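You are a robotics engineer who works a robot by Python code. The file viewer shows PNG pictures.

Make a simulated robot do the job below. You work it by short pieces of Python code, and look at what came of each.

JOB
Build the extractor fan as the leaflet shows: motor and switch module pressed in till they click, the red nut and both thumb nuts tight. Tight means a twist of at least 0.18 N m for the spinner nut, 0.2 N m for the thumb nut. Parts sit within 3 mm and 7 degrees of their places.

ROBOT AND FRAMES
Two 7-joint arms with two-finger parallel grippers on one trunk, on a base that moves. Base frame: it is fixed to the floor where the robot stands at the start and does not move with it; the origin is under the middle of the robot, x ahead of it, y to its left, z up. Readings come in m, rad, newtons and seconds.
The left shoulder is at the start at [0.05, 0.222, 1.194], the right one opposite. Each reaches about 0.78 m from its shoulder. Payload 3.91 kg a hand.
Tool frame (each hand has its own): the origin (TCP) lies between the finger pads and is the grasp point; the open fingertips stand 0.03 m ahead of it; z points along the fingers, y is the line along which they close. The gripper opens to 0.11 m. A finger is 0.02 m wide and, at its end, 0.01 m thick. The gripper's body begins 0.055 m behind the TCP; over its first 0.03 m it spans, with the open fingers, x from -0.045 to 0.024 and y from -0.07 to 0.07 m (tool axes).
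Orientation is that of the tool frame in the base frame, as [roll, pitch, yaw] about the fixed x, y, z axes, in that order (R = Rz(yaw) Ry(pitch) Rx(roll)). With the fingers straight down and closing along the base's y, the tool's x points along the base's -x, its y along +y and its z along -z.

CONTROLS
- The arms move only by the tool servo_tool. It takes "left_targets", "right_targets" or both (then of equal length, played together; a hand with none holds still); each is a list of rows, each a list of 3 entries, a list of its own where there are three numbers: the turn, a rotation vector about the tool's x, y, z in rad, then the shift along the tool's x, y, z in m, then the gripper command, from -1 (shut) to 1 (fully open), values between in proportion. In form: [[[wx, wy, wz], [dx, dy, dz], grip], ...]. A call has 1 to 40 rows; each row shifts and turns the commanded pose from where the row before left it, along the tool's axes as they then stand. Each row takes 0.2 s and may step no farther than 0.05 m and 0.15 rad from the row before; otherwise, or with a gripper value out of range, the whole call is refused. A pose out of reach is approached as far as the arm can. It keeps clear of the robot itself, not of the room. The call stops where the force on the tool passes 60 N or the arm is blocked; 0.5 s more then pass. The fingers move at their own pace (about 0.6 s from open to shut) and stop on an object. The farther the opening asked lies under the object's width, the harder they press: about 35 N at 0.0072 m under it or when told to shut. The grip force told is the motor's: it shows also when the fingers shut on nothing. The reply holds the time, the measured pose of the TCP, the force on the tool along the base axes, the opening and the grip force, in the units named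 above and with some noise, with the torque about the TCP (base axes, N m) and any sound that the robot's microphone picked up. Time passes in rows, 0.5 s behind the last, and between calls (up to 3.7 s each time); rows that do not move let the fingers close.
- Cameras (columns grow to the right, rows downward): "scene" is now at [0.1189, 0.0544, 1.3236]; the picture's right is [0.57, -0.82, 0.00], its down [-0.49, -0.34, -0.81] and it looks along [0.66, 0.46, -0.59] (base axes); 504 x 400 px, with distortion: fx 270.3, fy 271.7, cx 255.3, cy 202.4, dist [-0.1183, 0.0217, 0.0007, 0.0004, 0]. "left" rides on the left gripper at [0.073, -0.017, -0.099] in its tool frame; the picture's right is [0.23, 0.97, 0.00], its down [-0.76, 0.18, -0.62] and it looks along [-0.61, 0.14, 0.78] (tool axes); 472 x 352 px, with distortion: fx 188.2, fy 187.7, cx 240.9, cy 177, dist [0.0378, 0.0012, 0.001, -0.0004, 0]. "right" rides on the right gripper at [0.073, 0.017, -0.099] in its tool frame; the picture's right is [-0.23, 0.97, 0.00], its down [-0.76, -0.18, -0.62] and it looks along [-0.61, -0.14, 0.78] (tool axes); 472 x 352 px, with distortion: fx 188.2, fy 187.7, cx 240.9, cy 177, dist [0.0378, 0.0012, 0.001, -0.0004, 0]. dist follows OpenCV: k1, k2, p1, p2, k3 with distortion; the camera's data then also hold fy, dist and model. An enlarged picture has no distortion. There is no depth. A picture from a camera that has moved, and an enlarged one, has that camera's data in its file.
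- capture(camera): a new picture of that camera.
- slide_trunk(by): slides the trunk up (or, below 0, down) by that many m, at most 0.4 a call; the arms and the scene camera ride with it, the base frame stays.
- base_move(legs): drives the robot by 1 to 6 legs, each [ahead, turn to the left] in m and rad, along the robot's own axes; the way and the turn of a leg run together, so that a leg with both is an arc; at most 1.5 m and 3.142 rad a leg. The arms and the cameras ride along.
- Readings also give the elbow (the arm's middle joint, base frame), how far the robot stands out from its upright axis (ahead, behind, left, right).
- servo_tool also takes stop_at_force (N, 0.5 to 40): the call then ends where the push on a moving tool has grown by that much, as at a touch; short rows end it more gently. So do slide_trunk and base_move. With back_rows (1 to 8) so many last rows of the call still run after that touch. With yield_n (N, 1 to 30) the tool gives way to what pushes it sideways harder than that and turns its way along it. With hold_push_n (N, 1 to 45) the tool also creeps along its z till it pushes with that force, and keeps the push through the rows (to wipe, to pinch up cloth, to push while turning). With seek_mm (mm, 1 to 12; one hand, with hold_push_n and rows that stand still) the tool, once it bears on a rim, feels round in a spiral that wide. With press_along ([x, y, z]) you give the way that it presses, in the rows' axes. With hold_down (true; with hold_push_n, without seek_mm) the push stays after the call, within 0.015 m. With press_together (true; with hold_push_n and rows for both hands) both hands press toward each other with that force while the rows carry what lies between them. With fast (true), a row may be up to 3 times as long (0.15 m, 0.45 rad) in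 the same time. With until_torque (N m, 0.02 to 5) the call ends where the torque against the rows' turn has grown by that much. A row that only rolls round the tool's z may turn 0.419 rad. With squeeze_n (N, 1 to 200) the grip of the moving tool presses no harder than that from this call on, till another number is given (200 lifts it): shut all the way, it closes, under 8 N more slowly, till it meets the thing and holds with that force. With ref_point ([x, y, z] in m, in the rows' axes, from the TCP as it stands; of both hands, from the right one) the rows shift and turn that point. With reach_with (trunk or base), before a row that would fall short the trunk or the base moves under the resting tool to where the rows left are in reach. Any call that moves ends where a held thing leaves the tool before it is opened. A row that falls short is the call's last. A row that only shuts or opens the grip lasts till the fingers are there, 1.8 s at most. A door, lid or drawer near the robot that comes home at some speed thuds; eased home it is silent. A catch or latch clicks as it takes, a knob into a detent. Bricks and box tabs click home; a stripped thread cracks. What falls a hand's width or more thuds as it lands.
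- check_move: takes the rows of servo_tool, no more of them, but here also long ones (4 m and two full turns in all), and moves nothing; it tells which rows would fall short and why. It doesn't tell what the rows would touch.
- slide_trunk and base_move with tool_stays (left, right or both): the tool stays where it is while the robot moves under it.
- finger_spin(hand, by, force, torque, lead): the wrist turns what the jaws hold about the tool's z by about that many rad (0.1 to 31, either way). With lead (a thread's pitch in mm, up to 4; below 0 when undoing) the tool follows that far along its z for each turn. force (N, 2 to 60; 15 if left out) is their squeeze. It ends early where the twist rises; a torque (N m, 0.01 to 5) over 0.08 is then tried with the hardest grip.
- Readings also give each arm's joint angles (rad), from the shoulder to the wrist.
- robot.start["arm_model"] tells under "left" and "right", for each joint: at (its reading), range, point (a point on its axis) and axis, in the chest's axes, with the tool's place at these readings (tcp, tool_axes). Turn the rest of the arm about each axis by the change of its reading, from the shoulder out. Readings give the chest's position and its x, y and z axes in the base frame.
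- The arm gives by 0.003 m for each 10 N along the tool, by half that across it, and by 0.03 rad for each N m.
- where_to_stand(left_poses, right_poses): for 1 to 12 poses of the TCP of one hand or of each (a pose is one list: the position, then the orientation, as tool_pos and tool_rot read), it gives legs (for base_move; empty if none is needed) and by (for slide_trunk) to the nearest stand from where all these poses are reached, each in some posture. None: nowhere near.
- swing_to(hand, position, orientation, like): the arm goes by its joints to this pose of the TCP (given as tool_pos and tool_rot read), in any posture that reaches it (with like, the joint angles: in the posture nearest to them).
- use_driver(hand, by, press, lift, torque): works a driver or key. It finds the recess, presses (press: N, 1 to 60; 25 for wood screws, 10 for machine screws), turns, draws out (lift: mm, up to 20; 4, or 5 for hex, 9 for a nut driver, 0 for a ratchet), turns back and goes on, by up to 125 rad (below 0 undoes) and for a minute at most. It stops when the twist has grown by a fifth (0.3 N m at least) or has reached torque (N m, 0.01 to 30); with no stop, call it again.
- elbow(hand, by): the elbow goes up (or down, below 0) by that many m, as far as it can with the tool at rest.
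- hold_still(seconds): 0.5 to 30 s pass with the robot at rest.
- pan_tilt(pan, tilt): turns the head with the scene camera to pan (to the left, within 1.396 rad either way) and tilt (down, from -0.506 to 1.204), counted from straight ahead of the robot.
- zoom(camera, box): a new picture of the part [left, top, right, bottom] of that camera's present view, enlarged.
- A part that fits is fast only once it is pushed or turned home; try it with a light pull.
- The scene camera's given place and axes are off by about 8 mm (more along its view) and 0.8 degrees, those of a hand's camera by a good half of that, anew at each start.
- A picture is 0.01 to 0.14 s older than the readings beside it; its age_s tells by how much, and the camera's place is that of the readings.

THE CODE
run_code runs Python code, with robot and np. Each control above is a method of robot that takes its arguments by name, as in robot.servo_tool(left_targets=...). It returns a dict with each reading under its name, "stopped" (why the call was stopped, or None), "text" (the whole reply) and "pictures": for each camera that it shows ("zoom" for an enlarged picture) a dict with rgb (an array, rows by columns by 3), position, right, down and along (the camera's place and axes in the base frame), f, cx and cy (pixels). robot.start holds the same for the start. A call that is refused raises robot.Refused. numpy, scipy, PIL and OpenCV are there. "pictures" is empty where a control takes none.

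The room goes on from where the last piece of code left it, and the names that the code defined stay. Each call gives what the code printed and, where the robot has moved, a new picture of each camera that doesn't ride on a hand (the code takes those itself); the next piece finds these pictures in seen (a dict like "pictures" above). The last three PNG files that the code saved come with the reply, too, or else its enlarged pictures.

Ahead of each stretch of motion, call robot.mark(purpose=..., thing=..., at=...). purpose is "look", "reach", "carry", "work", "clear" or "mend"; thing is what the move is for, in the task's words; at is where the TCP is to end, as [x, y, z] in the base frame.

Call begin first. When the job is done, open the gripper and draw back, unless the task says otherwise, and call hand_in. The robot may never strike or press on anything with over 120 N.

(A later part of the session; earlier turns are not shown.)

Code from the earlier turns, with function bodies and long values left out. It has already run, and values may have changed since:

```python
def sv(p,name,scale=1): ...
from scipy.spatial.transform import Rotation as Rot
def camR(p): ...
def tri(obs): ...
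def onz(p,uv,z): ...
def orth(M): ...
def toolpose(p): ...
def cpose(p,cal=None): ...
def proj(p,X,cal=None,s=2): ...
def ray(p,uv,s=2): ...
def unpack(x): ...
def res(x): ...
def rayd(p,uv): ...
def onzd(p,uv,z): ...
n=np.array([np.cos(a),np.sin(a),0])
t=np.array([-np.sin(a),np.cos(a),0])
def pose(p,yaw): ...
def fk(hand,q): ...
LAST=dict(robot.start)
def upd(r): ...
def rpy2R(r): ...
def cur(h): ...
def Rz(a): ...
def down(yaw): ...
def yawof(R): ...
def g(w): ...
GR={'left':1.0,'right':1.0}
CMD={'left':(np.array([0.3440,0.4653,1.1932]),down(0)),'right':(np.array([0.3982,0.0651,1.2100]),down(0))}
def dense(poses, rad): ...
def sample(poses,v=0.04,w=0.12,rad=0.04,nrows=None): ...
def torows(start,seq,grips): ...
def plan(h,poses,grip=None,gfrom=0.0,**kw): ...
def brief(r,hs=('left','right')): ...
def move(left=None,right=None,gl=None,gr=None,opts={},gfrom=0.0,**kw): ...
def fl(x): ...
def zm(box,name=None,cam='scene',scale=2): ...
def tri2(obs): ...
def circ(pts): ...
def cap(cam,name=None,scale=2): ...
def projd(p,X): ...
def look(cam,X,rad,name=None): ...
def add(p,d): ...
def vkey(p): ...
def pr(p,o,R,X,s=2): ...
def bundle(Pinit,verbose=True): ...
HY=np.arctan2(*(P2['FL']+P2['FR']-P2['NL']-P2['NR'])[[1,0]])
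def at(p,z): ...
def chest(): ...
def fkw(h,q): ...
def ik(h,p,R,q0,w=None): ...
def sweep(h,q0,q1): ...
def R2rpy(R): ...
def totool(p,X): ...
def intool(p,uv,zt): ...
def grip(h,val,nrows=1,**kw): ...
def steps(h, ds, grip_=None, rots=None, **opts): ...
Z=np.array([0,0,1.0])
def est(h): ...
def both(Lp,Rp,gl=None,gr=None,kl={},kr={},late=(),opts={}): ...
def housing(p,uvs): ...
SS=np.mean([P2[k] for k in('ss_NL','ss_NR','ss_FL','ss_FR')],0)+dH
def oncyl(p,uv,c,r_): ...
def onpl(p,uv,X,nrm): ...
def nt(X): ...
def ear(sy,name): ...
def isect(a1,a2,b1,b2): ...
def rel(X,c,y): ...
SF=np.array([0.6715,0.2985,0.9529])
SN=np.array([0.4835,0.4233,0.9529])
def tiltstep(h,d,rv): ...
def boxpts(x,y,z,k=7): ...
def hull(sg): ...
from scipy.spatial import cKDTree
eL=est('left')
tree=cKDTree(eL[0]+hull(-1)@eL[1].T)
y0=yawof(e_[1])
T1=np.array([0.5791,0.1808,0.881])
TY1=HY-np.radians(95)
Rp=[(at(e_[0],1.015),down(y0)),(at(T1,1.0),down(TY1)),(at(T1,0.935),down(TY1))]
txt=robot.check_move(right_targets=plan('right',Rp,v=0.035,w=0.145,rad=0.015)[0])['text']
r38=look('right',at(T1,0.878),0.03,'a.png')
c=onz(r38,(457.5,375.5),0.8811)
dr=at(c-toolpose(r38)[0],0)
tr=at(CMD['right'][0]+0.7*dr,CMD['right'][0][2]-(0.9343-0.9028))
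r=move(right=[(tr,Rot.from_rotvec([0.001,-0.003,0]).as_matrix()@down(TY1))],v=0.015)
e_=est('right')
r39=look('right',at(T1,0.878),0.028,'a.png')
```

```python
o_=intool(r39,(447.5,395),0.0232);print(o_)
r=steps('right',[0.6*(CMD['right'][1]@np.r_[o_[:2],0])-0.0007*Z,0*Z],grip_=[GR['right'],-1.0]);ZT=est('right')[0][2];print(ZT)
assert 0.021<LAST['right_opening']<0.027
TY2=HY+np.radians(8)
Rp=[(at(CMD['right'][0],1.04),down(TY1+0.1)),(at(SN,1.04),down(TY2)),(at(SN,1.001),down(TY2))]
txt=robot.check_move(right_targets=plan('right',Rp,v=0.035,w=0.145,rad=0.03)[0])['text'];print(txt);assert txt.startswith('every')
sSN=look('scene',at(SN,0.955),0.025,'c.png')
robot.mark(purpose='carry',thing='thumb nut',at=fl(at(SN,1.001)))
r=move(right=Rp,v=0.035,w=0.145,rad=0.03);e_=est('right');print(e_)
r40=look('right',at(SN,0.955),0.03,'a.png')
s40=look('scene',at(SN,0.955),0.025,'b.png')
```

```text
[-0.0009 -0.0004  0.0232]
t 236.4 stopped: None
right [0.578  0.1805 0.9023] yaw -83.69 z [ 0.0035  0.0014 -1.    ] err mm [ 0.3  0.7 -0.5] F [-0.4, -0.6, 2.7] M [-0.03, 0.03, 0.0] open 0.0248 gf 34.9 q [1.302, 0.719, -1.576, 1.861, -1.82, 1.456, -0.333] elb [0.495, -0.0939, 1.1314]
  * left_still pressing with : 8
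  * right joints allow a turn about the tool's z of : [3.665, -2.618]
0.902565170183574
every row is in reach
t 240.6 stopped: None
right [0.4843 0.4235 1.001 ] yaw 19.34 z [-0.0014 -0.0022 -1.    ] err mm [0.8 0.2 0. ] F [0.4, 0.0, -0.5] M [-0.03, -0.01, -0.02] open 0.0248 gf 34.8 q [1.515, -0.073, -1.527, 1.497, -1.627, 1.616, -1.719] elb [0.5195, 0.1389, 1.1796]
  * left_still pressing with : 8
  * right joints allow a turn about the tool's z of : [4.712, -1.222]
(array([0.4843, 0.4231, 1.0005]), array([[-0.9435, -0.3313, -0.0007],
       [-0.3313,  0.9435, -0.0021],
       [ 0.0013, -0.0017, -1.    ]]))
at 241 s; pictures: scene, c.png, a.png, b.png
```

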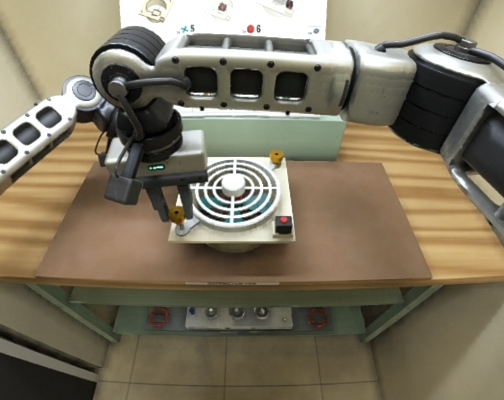

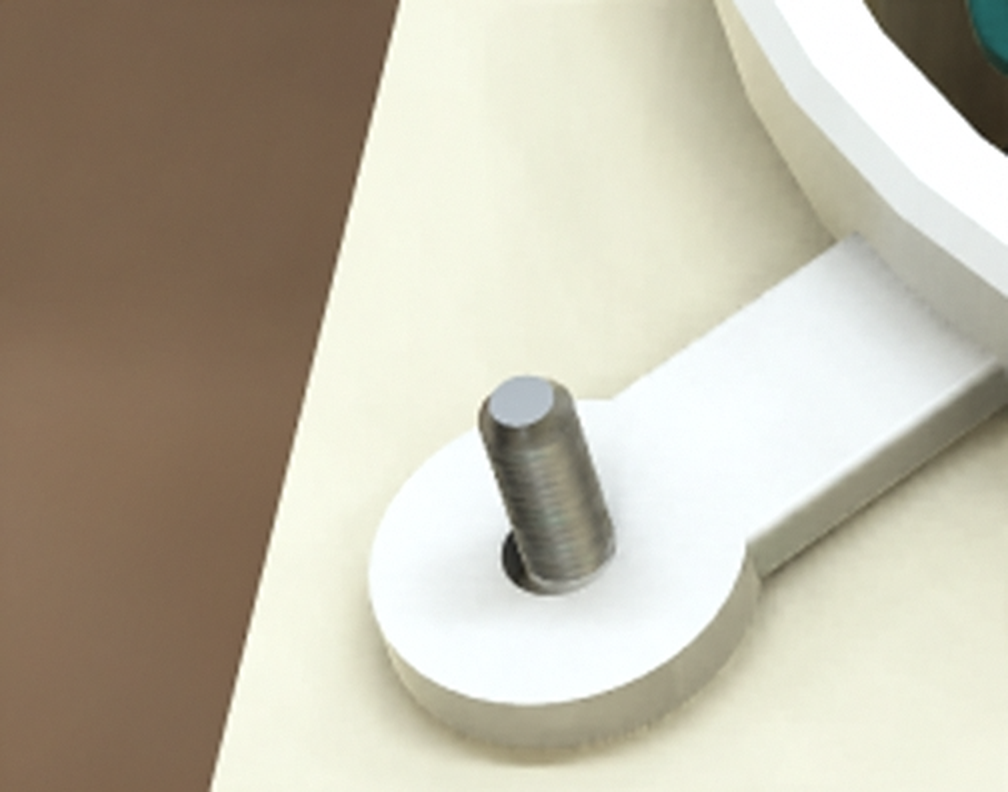

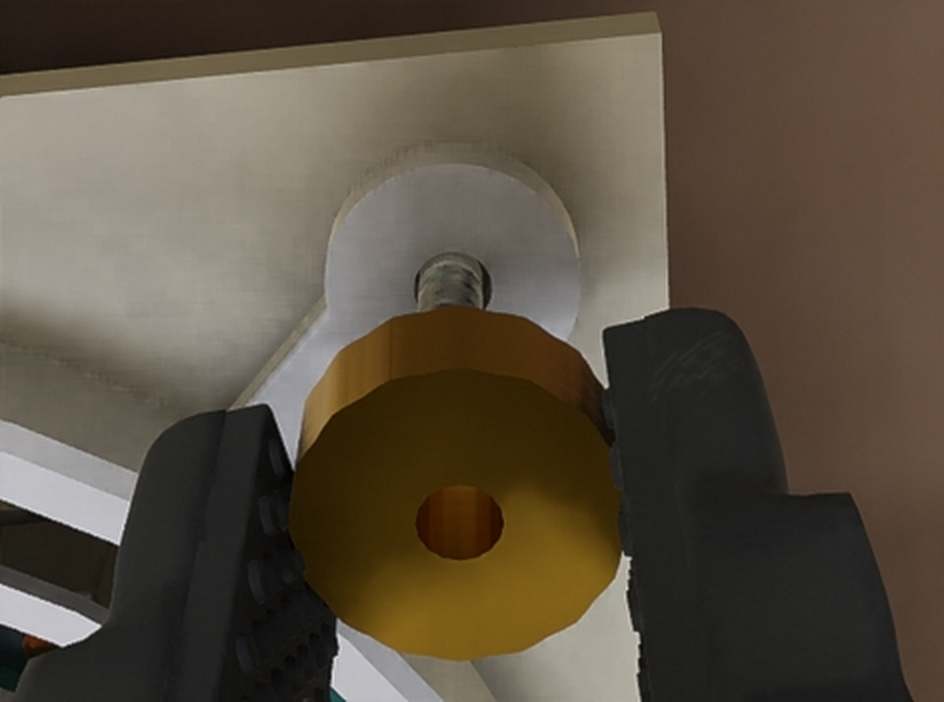

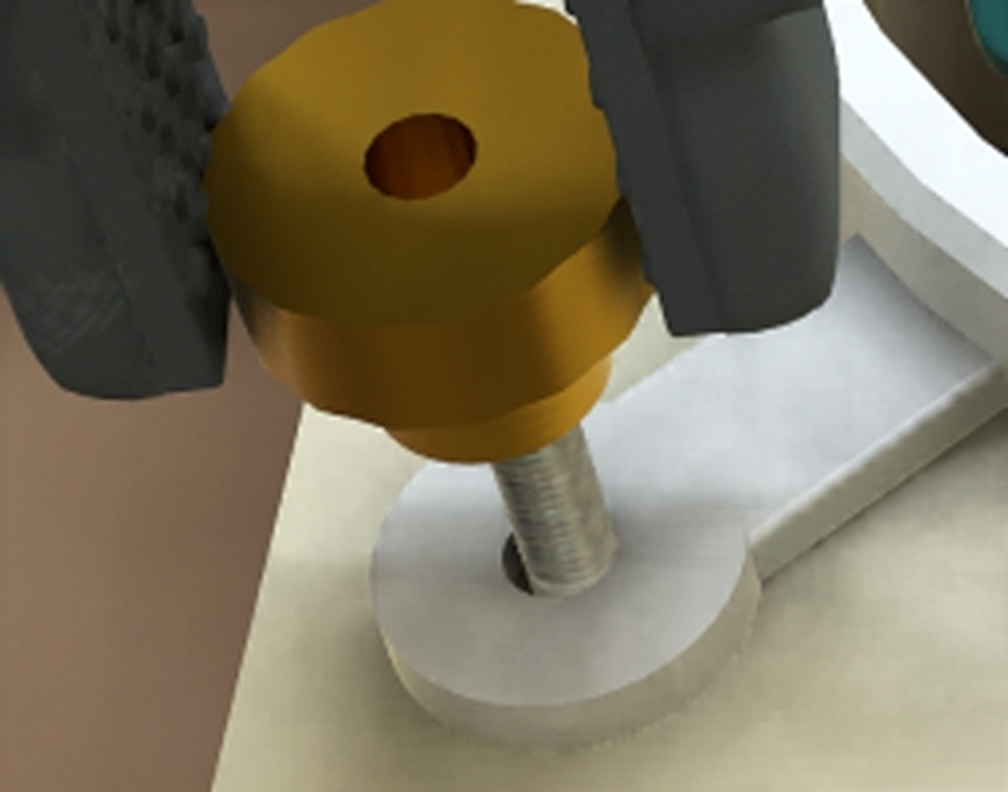

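```python
N1,e1=tri([(r40,(459.5,522)),(s40,(421,156))]);S1,e3=tri([(r40,(452,292)),(s40,(570,553))]);E1,e2=tri([(r40,(453,289)),(s40,(558,551))]);print(N1,e1,S1,e3,E1,e2)
for zt in (0.9785,0.9795):
    d1=onz(r40,(452,292),0.9378)-onz(r40,(459.5,522),zt);d2=onz(s40,(523,404),0.9529)-onz(s40,(421,156),zt);print(zt,d1,d2)
cb=circ([onz(s40,uv,0.9584) for uv in [(388,430),(420,455),(470,464),(530,454),(580,423),(611,365)]]);print(cb,onz(s40,(523,404),0.9529))
l40=zm([0,50,70,130],'a.png','left')
```

```text
[0.4809 0.4221 0.983 ] [np.float64(0.7), np.float64(0.7)] [0.4826 0.4217 0.9399] [np.float64(0.9), np.float64(0.9)] [0.4814 0.4217 0.9418] [np.float64(0.9), np.float64(0.9)]
0.9785 [ 0.     -0.0009 -0.0407] [ 0.0005 -0.0011 -0.0256]
0.9795 [ 0.0007 -0.0008 -0.0417] [ 0.0012 -0.0006 -0.0266]
(array([0.4823, 0.4235]), np.float64(0.007349872842411813), array([-0.  ,  0.04, -0.07,  0.01,  0.04, -0.02])) [0.4838 0.4232 0.9529]
at 241 s; pictures: a.png
```

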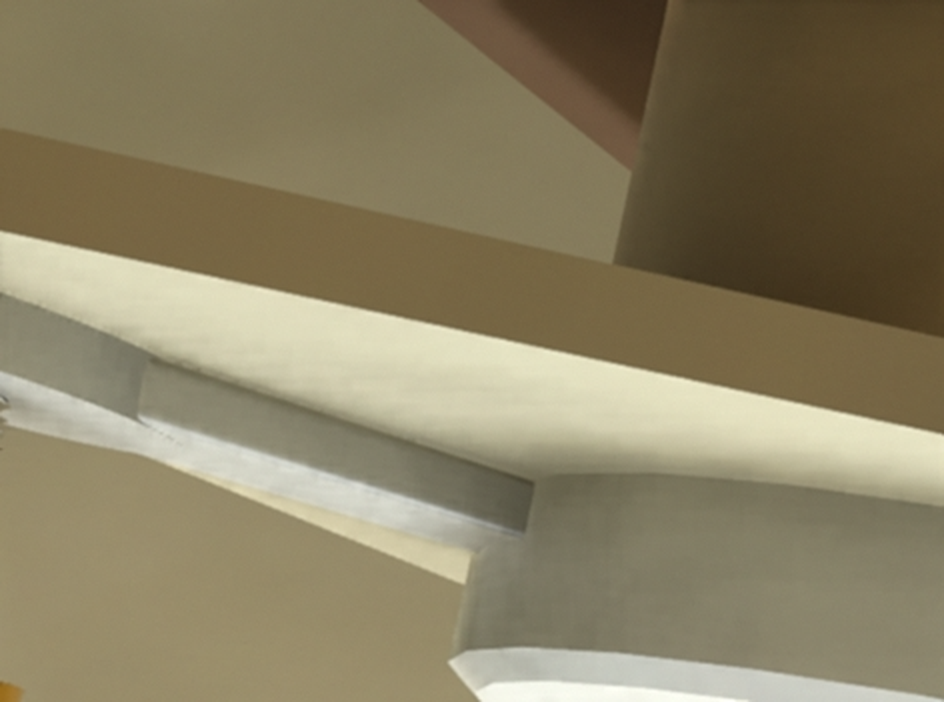

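```python
robot.mark(purpose='carry',thing='thumb nut',at=fl(at(SN,0.985)))
r=steps('right',[np.array([0.0006,-0.0005,-0.002]),-0.002*Z]+[-0.001*Z]*3+[-0.002*Z]*3+[-0.0012*Z]*8,stop_at_force=4);print(est('right'))
r41=look('right',at(SN,0.955),0.03,'a.png')
s41=look('scene',at(SN,0.955),0.025,'b.png')
```

```text
t 242.6 stopped: stopped in row 7 (right hand): the force on the tool changed by as much as was asked; the commanded pose now lies on the row's line, as far along as the tool got
right [0.4847 0.4234 0.9938] yaw 19.17 z [-0.0026 -0.0015 -1.    ] err mm [0.6 0.6 0. ] F [0.4, -0.5, -0.6] M [0.04, 0.0, 0.01] open 0.0248 gf 35.3 q [1.504, -0.072, -1.538, 1.494, -1.637, 1.604, -1.723] elb [0.514, 0.136, 1.1739]
  * left_still pressing with : 8
  * right joints allow a turn about the tool's z of : [4.712, -1.222]
  * stopped in row 7 (right hand) : the force on the tool changed by as much as was asked; the commanded pose now lies on the row's line, as far along as the tool got
(array([0.4843, 0.4233, 0.9936]), array([[-0.9443, -0.329 , -0.0009],
       [-0.329 ,  0.9443, -0.0007],
       [ 0.0011, -0.0004, -1.    ]]))
at 243 s; pictures: scene, a.png, b.png
```

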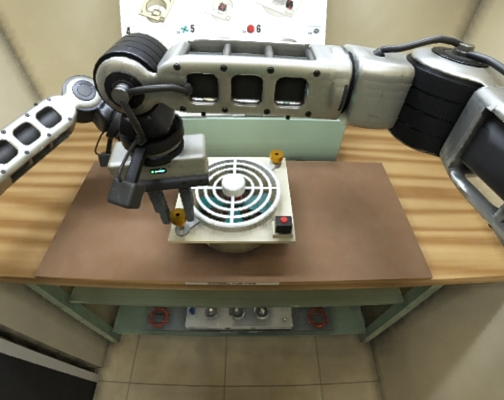

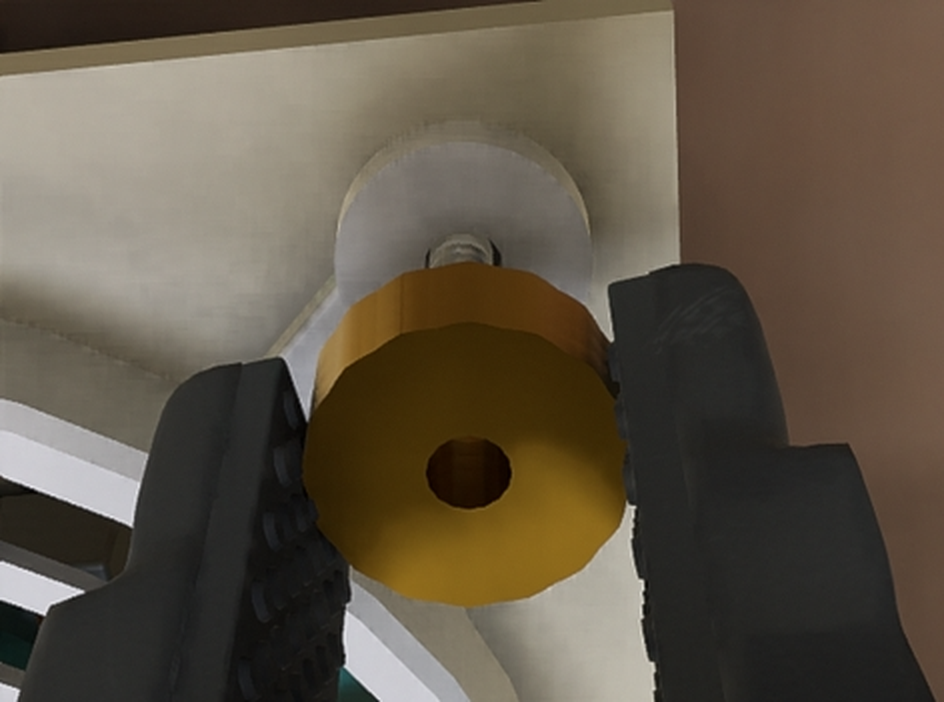

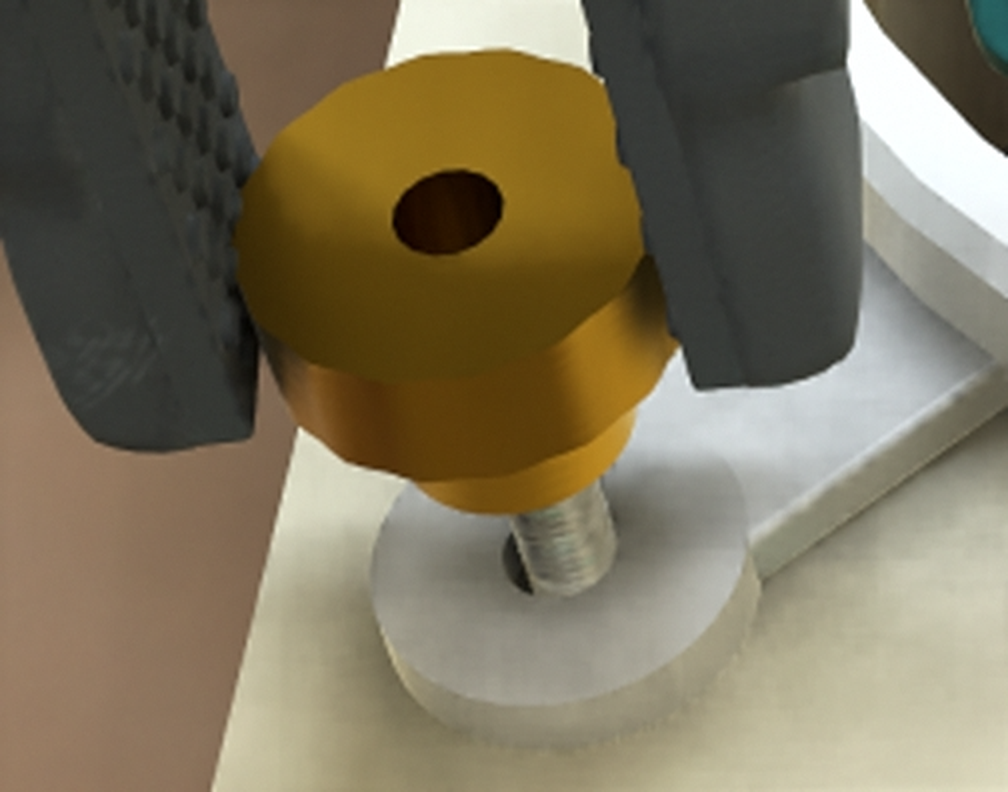

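```python
N1,e1=tri([(r41,(468.5,472)),(s41,(448,212))]);S1,e3=tri([(r41,(461.5,275)),(s41,(570,553))]);E1,e2=tri([(r41,(463.5,270)),(s41,(558,551))]);print(N1,e1,S1,e3,E1,e2)
for zt in (0.972,0.973,0.974):
    d1=onz(r41,(461.5,275),0.9378)-onz(r41,(468.5,472),zt);d2=onz(s41,(524,405),0.9529)-onz(s41,(448,212),zt);print(zt,d1,d2)
for zb in (0.9515,0.9529):
    cb=circ([onz(s41,uv,zb) for uv in [(417,483),(450,506),(495,514),(555,504),(605,472),(633,420)]]);print(zb,cb,onz(s41,(524,405),0.9529))
```

```text
[0.4818 0.4227 0.9751] [np.float64(0.0), np.float64(0.0)] [0.4826 0.4222 0.9388] [np.float64(0.3), np.float64(0.3)] [0.4814 0.4223 0.9407] [np.float64(0.2), np.float64(0.2)]
0.972 [-0.0003 -0.0007 -0.0342] [-0.0004 -0.0011 -0.0191]
0.973 [ 0.0004 -0.0007 -0.0352] [ 0.0003 -0.0007 -0.0201]
0.974 [ 0.001  -0.0006 -0.0362] [ 0.001  -0.0002 -0.0211]
0.9515 (array([0.4833, 0.4237]), np.float64(0.007310035500080862), array([ 0.02,  0.01, -0.06,  0.02,  0.04, -0.03])) [0.4837 0.4231 0.9529]
0.9529 (array([0.4824, 0.423 ]), np.float64(0.007280027161634052), array([ 0.02,  0.01, -0.06,  0.02,  0.04, -0.03])) [0.4837 0.4231 0.9529]
at 243 s; pictures: none, as the robot has not moved
```

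```python
r=steps('right',[np.array([0.00045,-0.0007,0.0]),-0.0005*Z]+[-0.001*Z]*3+[-0.0015*Z]*7,stop_at_force=4.5);print(est('right'))
r42=look('right',at(SN,0.955),0.03,'a.png')
s42=look('scene',at(SN,0.955),0.025,'b.png')
```

```text
t 245.5 stopped: stopped in row 12 (right hand): the force on the tool changed by as much as was asked; the commanded pose now lies on the row's line, as far along as the tool got
right [0.4852 0.4218 0.9845] yaw 19.17 z [-0.0036 -0.0019 -1.    ] err mm [ 0.7 -0.3  0. ] F [-0.8, 0.2, -1.1] M [0.04, 0.05, 0.0] open 0.0248 gf 35.0 q [1.491, -0.068, -1.552, 1.496, -1.649, 1.588, -1.724] elb [0.5201, 0.1355, 1.1699]
  * left_still pressing with : 8
  * right joints allow a turn about the tool's z of : [4.887, -1.222]
  * stopped in row 12 (right hand) : the force on the tool changed by as much as was asked; the commanded pose now lies on the row's line, as far along as the tool got
(array([0.4852, 0.4218, 0.9844]), array([[-0.9442, -0.3293, -0.0035],
       [-0.3293,  0.9442, -0.0013],
       [ 0.0037, -0.0001, -1.    ]]))
at 245 s; pictures: scene, a.png, b.png
```

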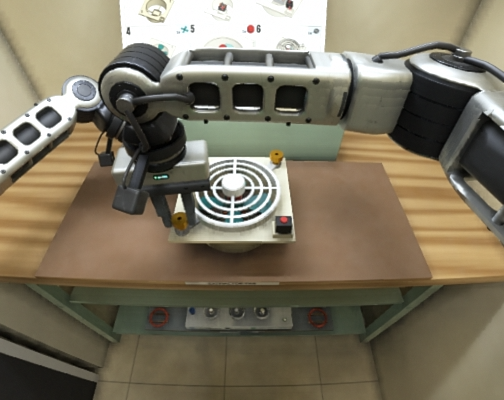

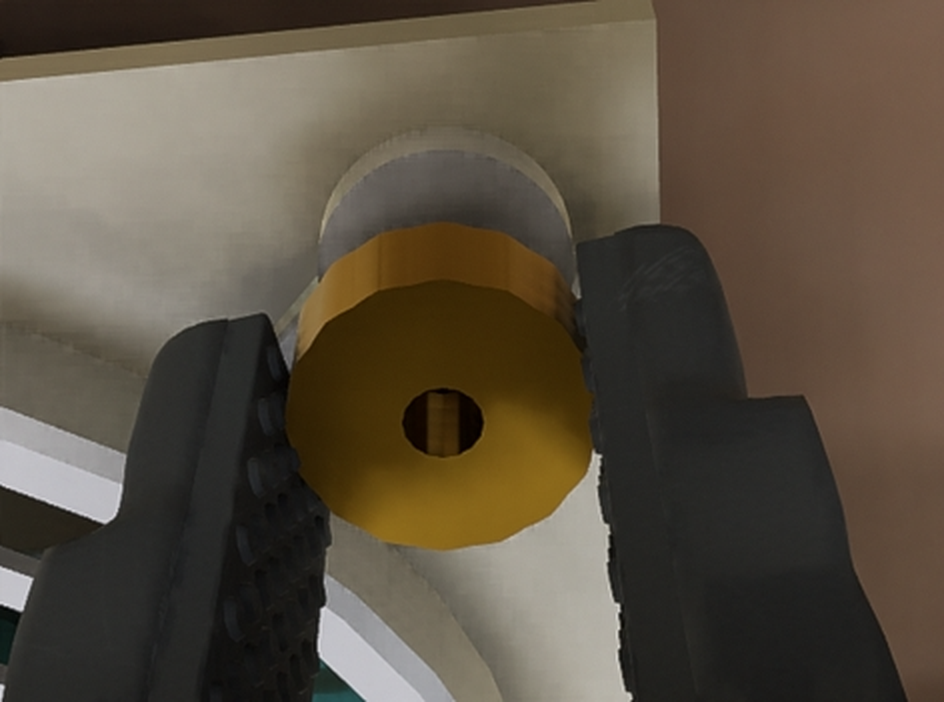

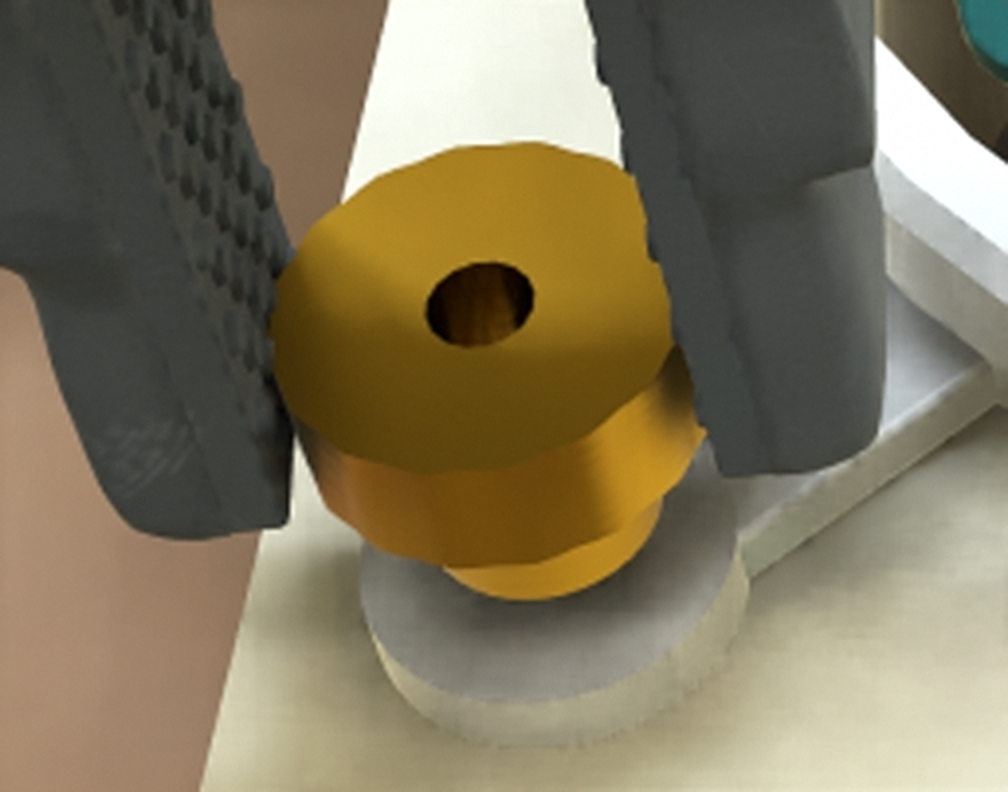

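```python
robot.mark(purpose='work',thing='thumb nut',at=fl(at(SN,0.980)))
r=upd(robot.finger_spin(hand='right',by=31,force=15,torque=0.29,lead=1.0));brief(r)
print(est('right'))
r43=look('right',at(SN,0.955),0.03,'a.png')
s43=look('scene',at(SN,0.955),0.025,'b.png')
s43b=zm([160,135,300,250],'c.png')
print(r['text'][-200:])
```

```text
t 303.2 stopped: the twist at the wrist rose to the torque asked for
left [0.6278 0.4735 0.9604] yaw -78.87 z [ 0.1555 -0.7562 -0.6356] err mm [-0.   1.2 -0.3] F [-0.4, -1.0, 7.3] M [-0.12, 0.07, -0.01] open 0.014 gf 0.1 q [0.948, 0.674, -0.92, 1.354, 1.847, -1.258, -1.161] elb [0.3195, 0.6857, 1.0637]
right [0.4818 0.4238 0.9807] yaw -157.37 z [-0.0105  0.0071 -0.9999] err mm [-2.7  1.7 -3.8] F [-0.6, -0.2, 0.6] M [-0.01, 0.01, 0.0] open 0.0393 gf 0.1 q [1.552, -0.066, -1.625, 1.501, -1.58, 1.506, 1.363] elb [0.5165, 0.1356, 1.187]
  * left_mean force : [-0.05, 0.21, 7.38]
  * left_still pressing with : 8
  * right_mean force : [0.4, 0.32, -0.57]
  * fingers rolled : 25.395
  * strokes : 10
(array([0.4828, 0.423 , 0.9813]), array([[ 0.9223,  0.3863, -0.0105],
       [ 0.3864, -0.9223,  0.0073],
       [-0.0069, -0.0107, -0.9999]]))
.9818, 0.1899, 0.0006], [-0.1899, 0.9818, 0.0002], [-0.0006, -0.0003, 1.0]]
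head pan, tilt: [0.0, 0.848]
fingers rolled: 25.395
strokes: 10
stopped: the twist at the wrist rose to the torque asked for
at 303 s; pictures: scene, a.png, b.png, c.png
```

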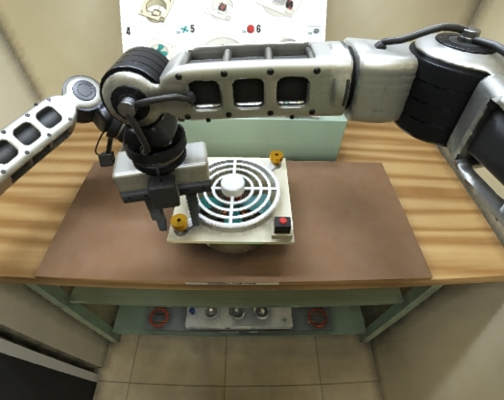

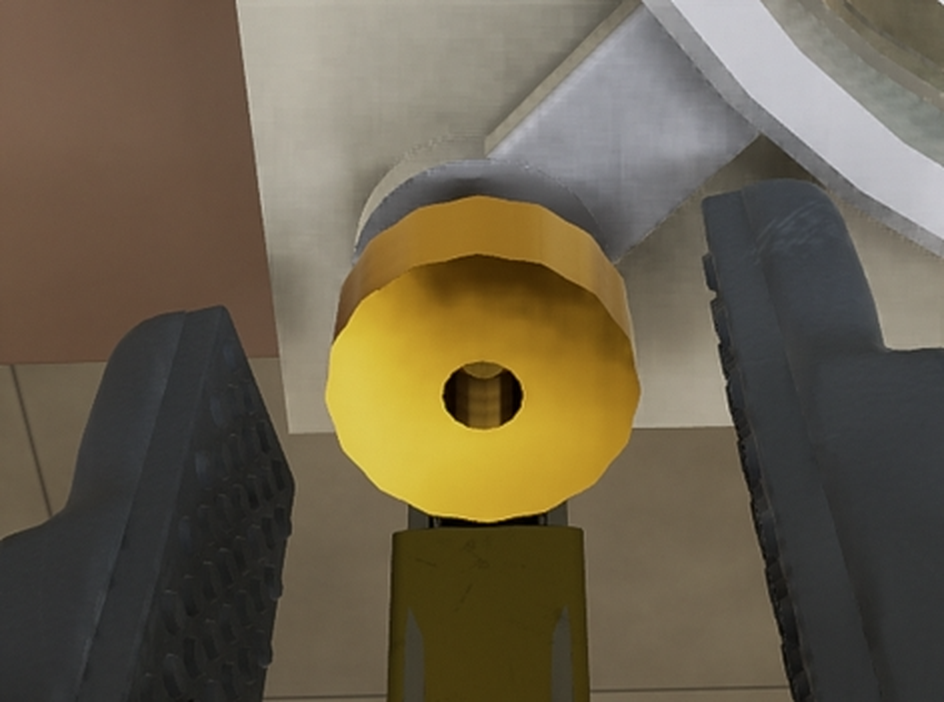

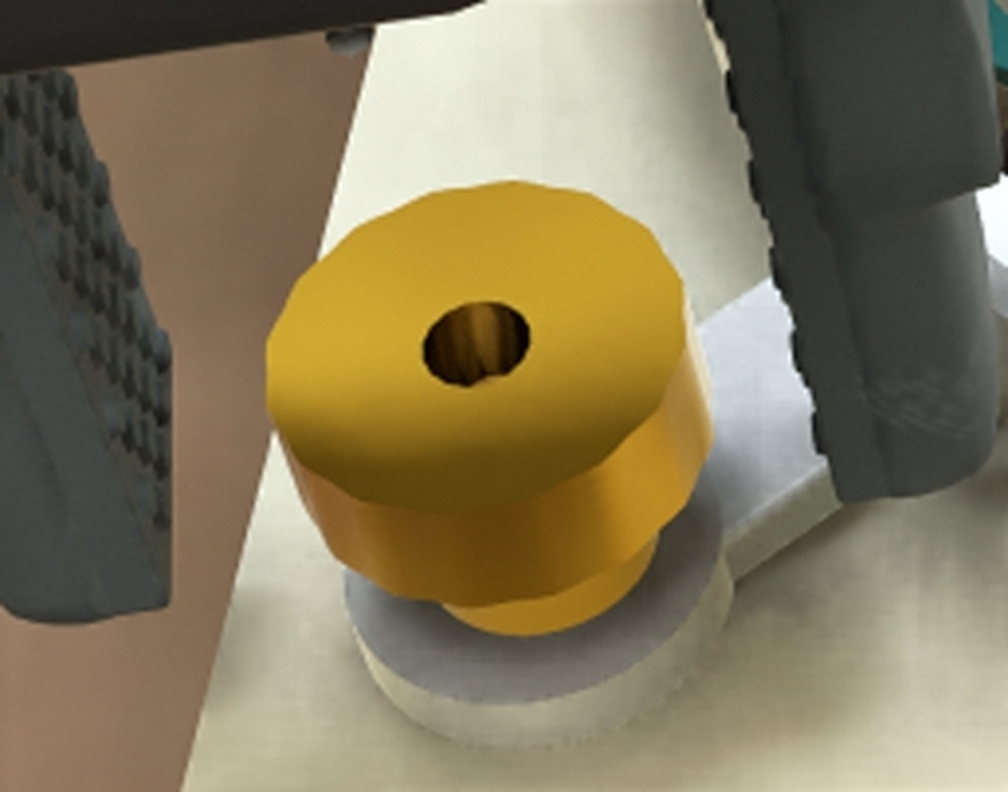

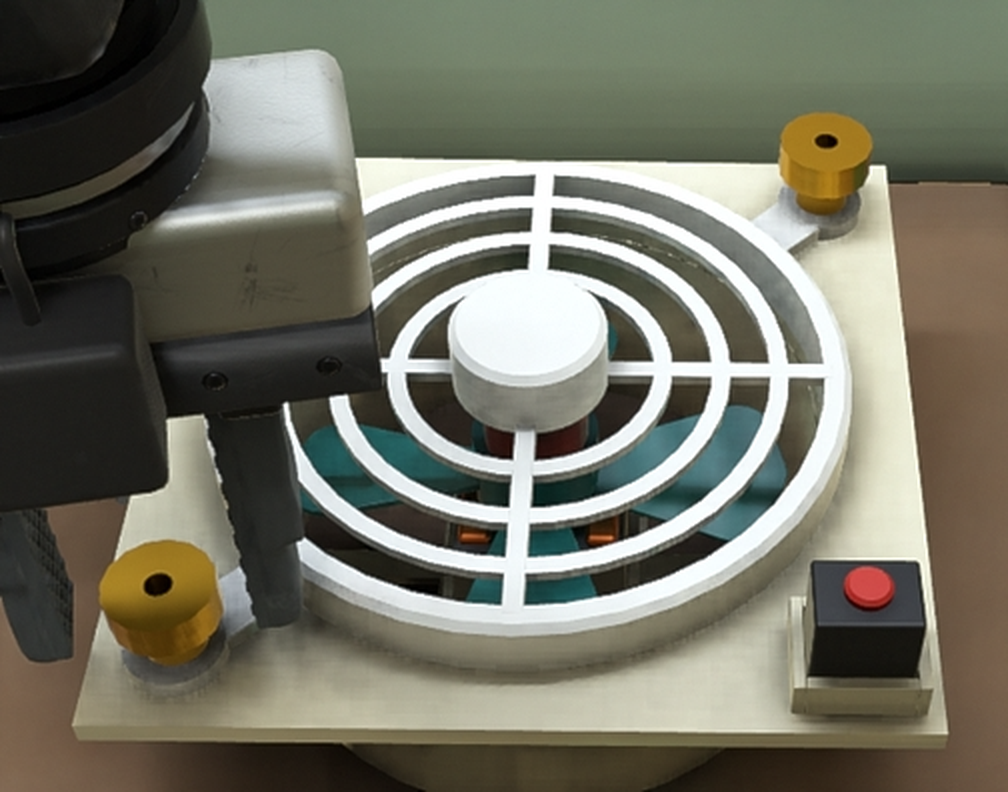

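```python
eR=est('right');eL=est('left');CMD['right']=eR;CMD['left']=(eL[0]-0.002*Z,eL[1])
Rp=[(at(eR[0],1.07),eR[1]),(at(eR[0]-0.24*t-0.01*n,1.11),eR[1])]
Lp=[(eL[0]+0.04*Z+0.015*t,eL[1]),(eL[0]+0.12*Z+0.08*t-0.07*n,eL[1])]
kl=dict(v=0.02,rad=0.02);kr=dict(v=0.04,rad=0.04)
a_=robot.check_move(left_targets=plan('left',Lp,**kl)[0])['text'];b_=robot.check_move(right_targets=plan('right',Rp,**kr)[0])['text'];print(a_,b_)
assert a_.startswith('every') and b_.startswith('every')
robot.mark(purpose='clear',thing='extractor fan',at=fl(Rp[-1][0]))
r=both(Lp,Rp,gl=1.0,gr=1.0,kl=dict(kl,gfrom=0.45),kr=dict(kr,gfrom=0.35))
sF=zm([155,138,305,255],'a.png')
sF1=look('scene',at(SF,0.95),0.03,'b.png')
sF2=look('scene',at(SS,0.95),0.035,'c.png')
```

```text
every row is in reach every row is in reach
t 305.7 stopped: None
left [0.544  0.5365 1.0783] yaw -78.76 z [ 0.1495 -0.7489 -0.6456] err mm [-0.2 -1.1 -2.4] F [0.2, 0.6, -0.6] M [-0.01, 0.0, -0.01] open 0.1095 gf 0.0 q [0.99, 1.03, -0.764, 1.703, 2.047, -1.414, -0.988] elb [0.2488, 0.7458, 1.1171]
right [0.521  0.1858 1.1091] yaw -156.97 z [-0.0043  0.0075 -1.    ] err mm [ 1.3  0.2 -0.9] F [-0.1, 0.3, 0.3] M [0.05, 0.0, -0.02] open 0.1097 gf 0.0 q [1.717, 0.73, -1.361, 2.058, -1.319, 1.778, 1.157] elb [0.4954, -0.0944, 1.235]
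  * left joints allow a turn about the tool's z of : [2.094, -4.189]
  * right joints allow a turn about the tool's z of : [1.92, -4.189]
at 306 s; pictures: scene, a.png, b.png, c.png
```

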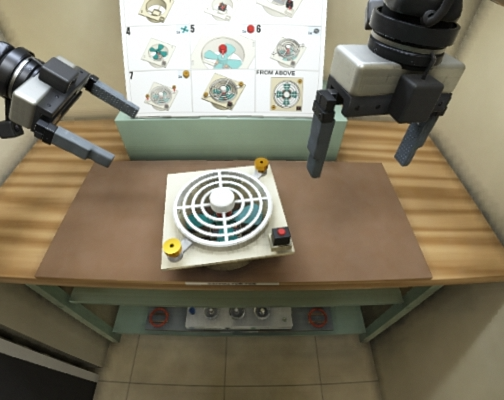

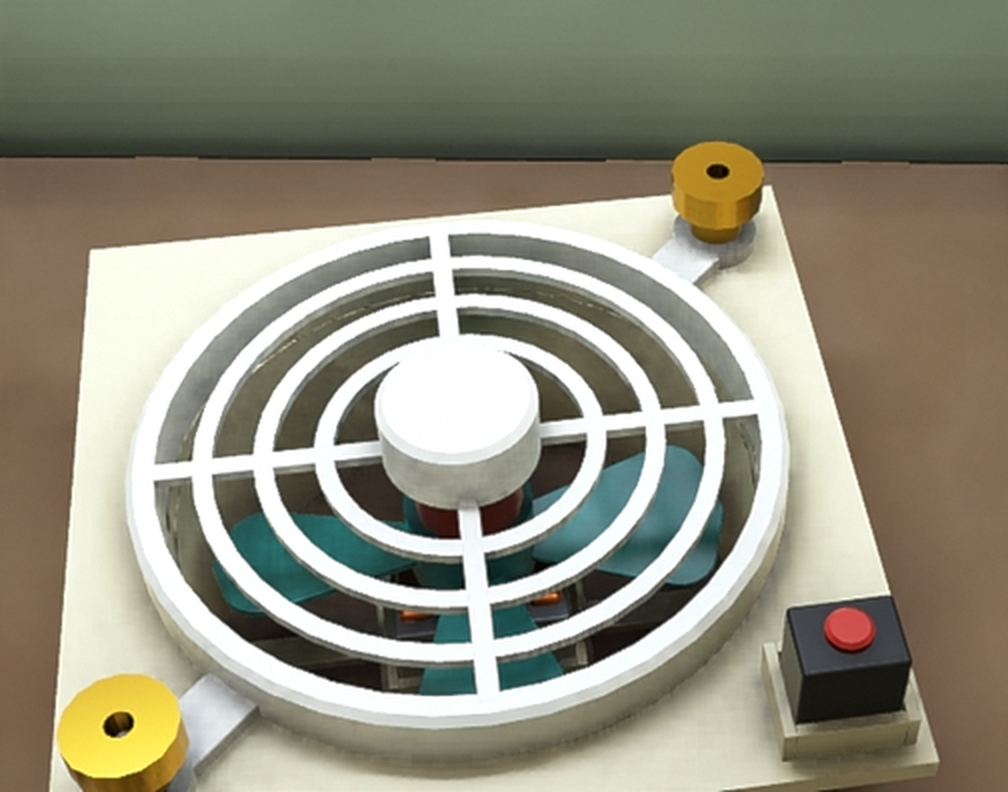

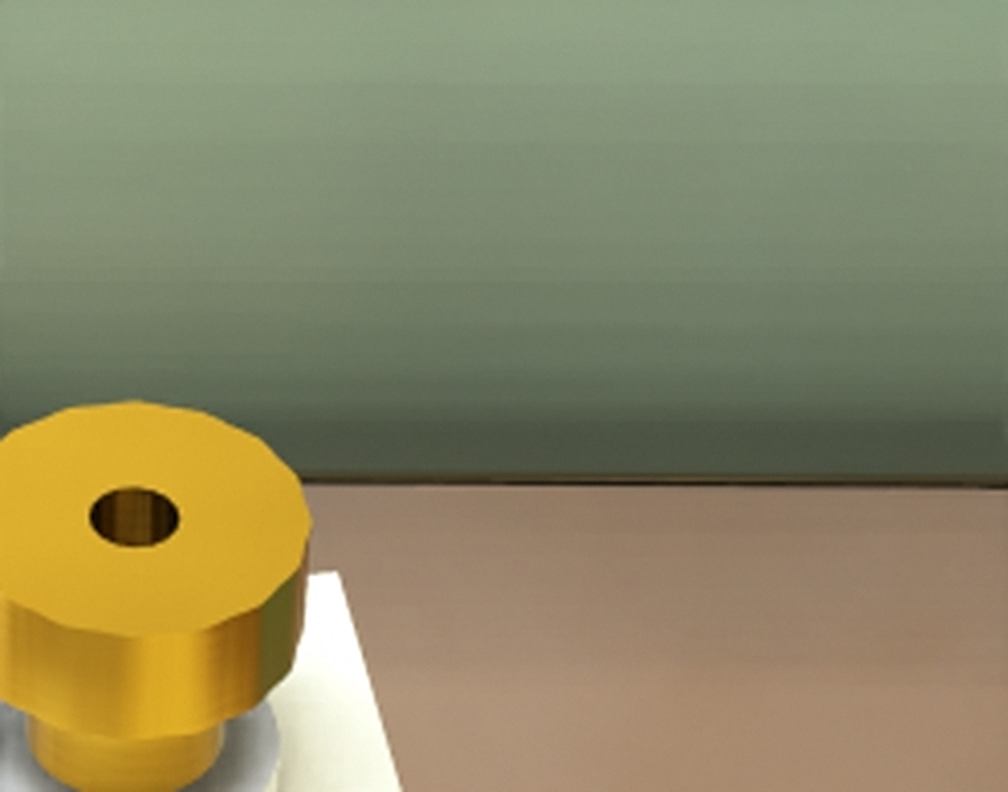

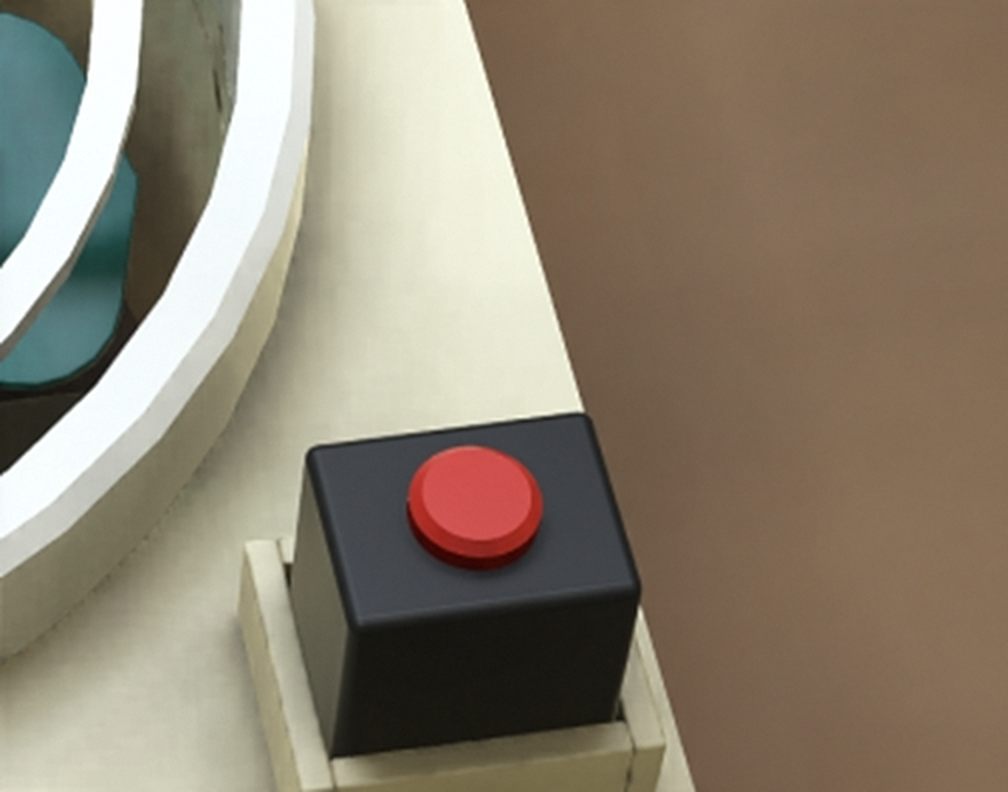

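```python
print(r['text'][-400:])
sE=zm([150,150,300,278],'a.png')
sE1=zm([154,230,198,272],'b.png')
sE2=zm([245,152,282,184],'c.png')
```

```text
turn about the tool's z of: [2.094, -4.189]
right joints allow a turn about the tool's z of: [1.92, -4.189]
trunk travel left (down, up): [-0.436, 0.047]
robot x, y, heading: [0.1477, 0.2494, 0.191]
stands out: [0.516, 0.293, 0.541, 0.47]
chest position: [0.1454, 0.2492, 1.1939]
chest axes: [[0.9818, 0.1899, 0.0001], [-0.1899, 0.9818, 0.0001], [-0.0001, -0.0001, 1.0]]
head pan, tilt: [0.0, 0.848]
at 306 s; pictures: a.png, b.png, c.png
```

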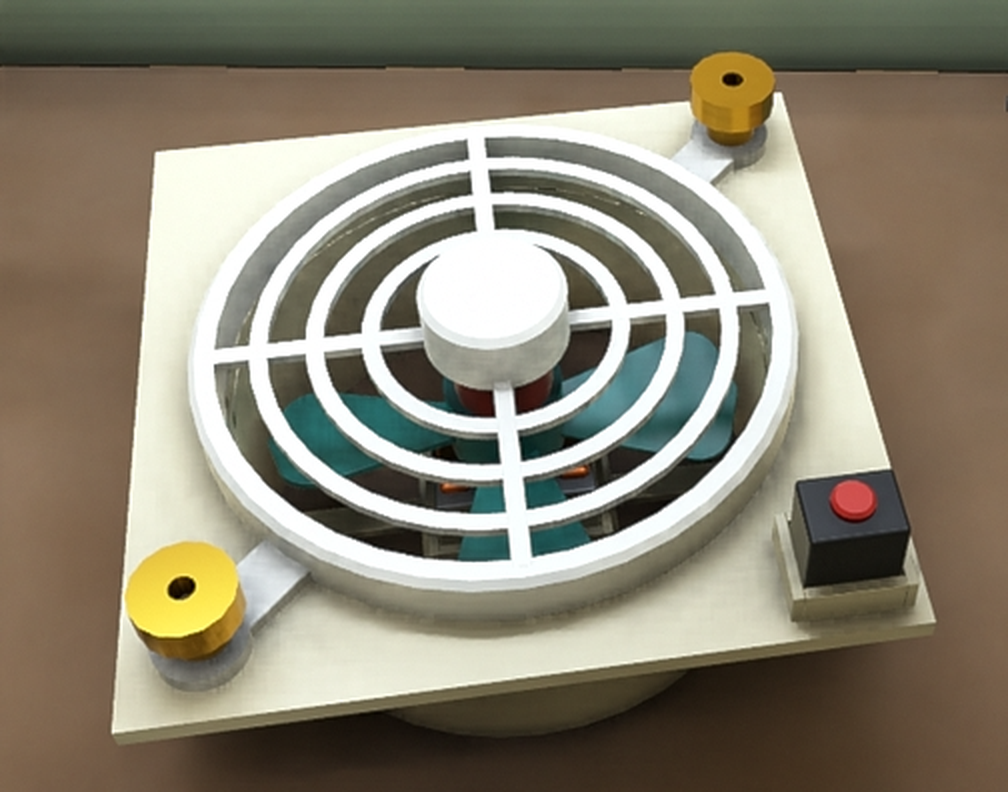

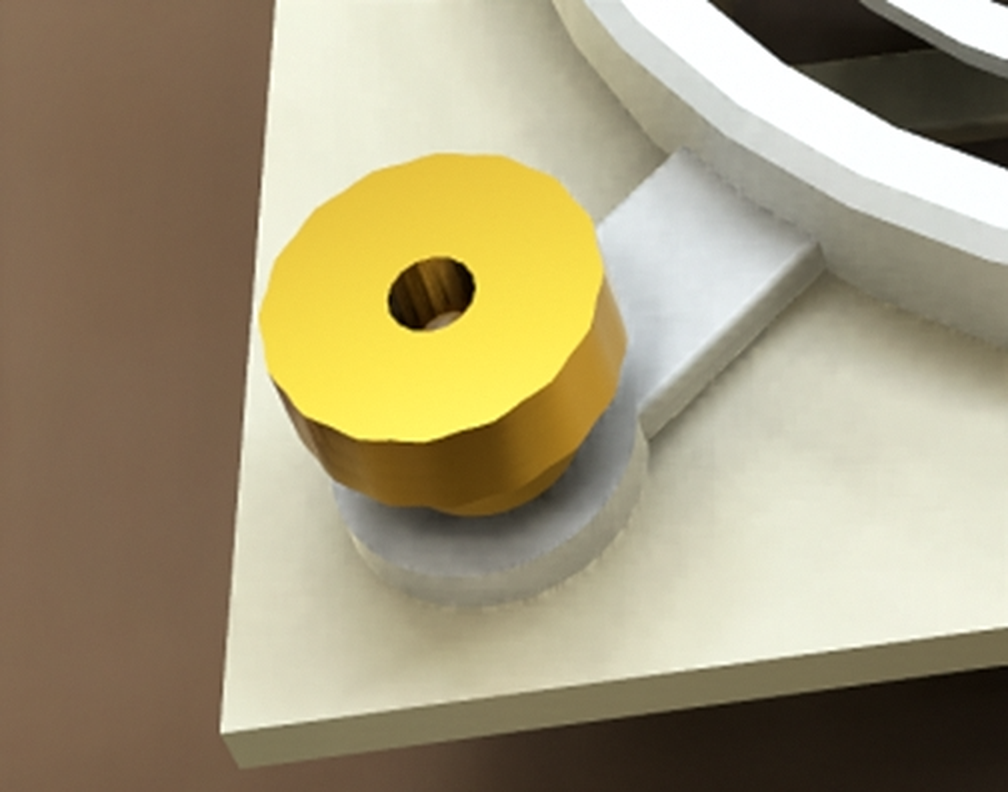

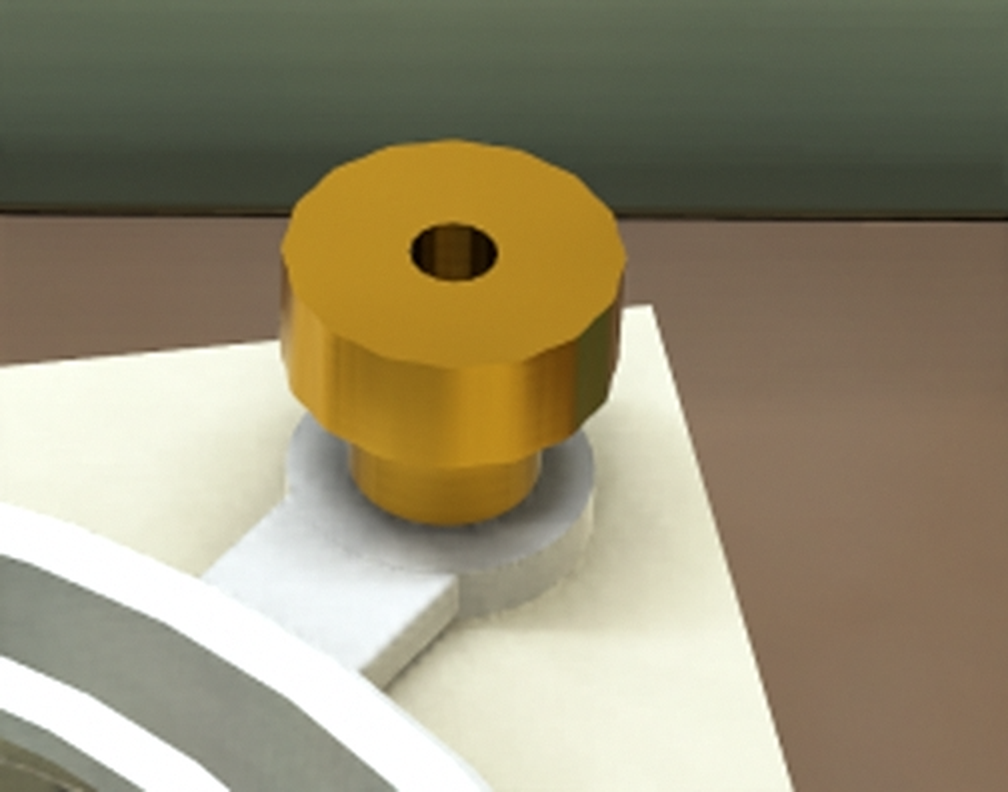

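```python
lE=look('left',[0.548,0.374,0.93],0.13,'a.png')
rE=cap('right','b.png')
```

```text
at 306 s; pictures: a.png, b.png
```

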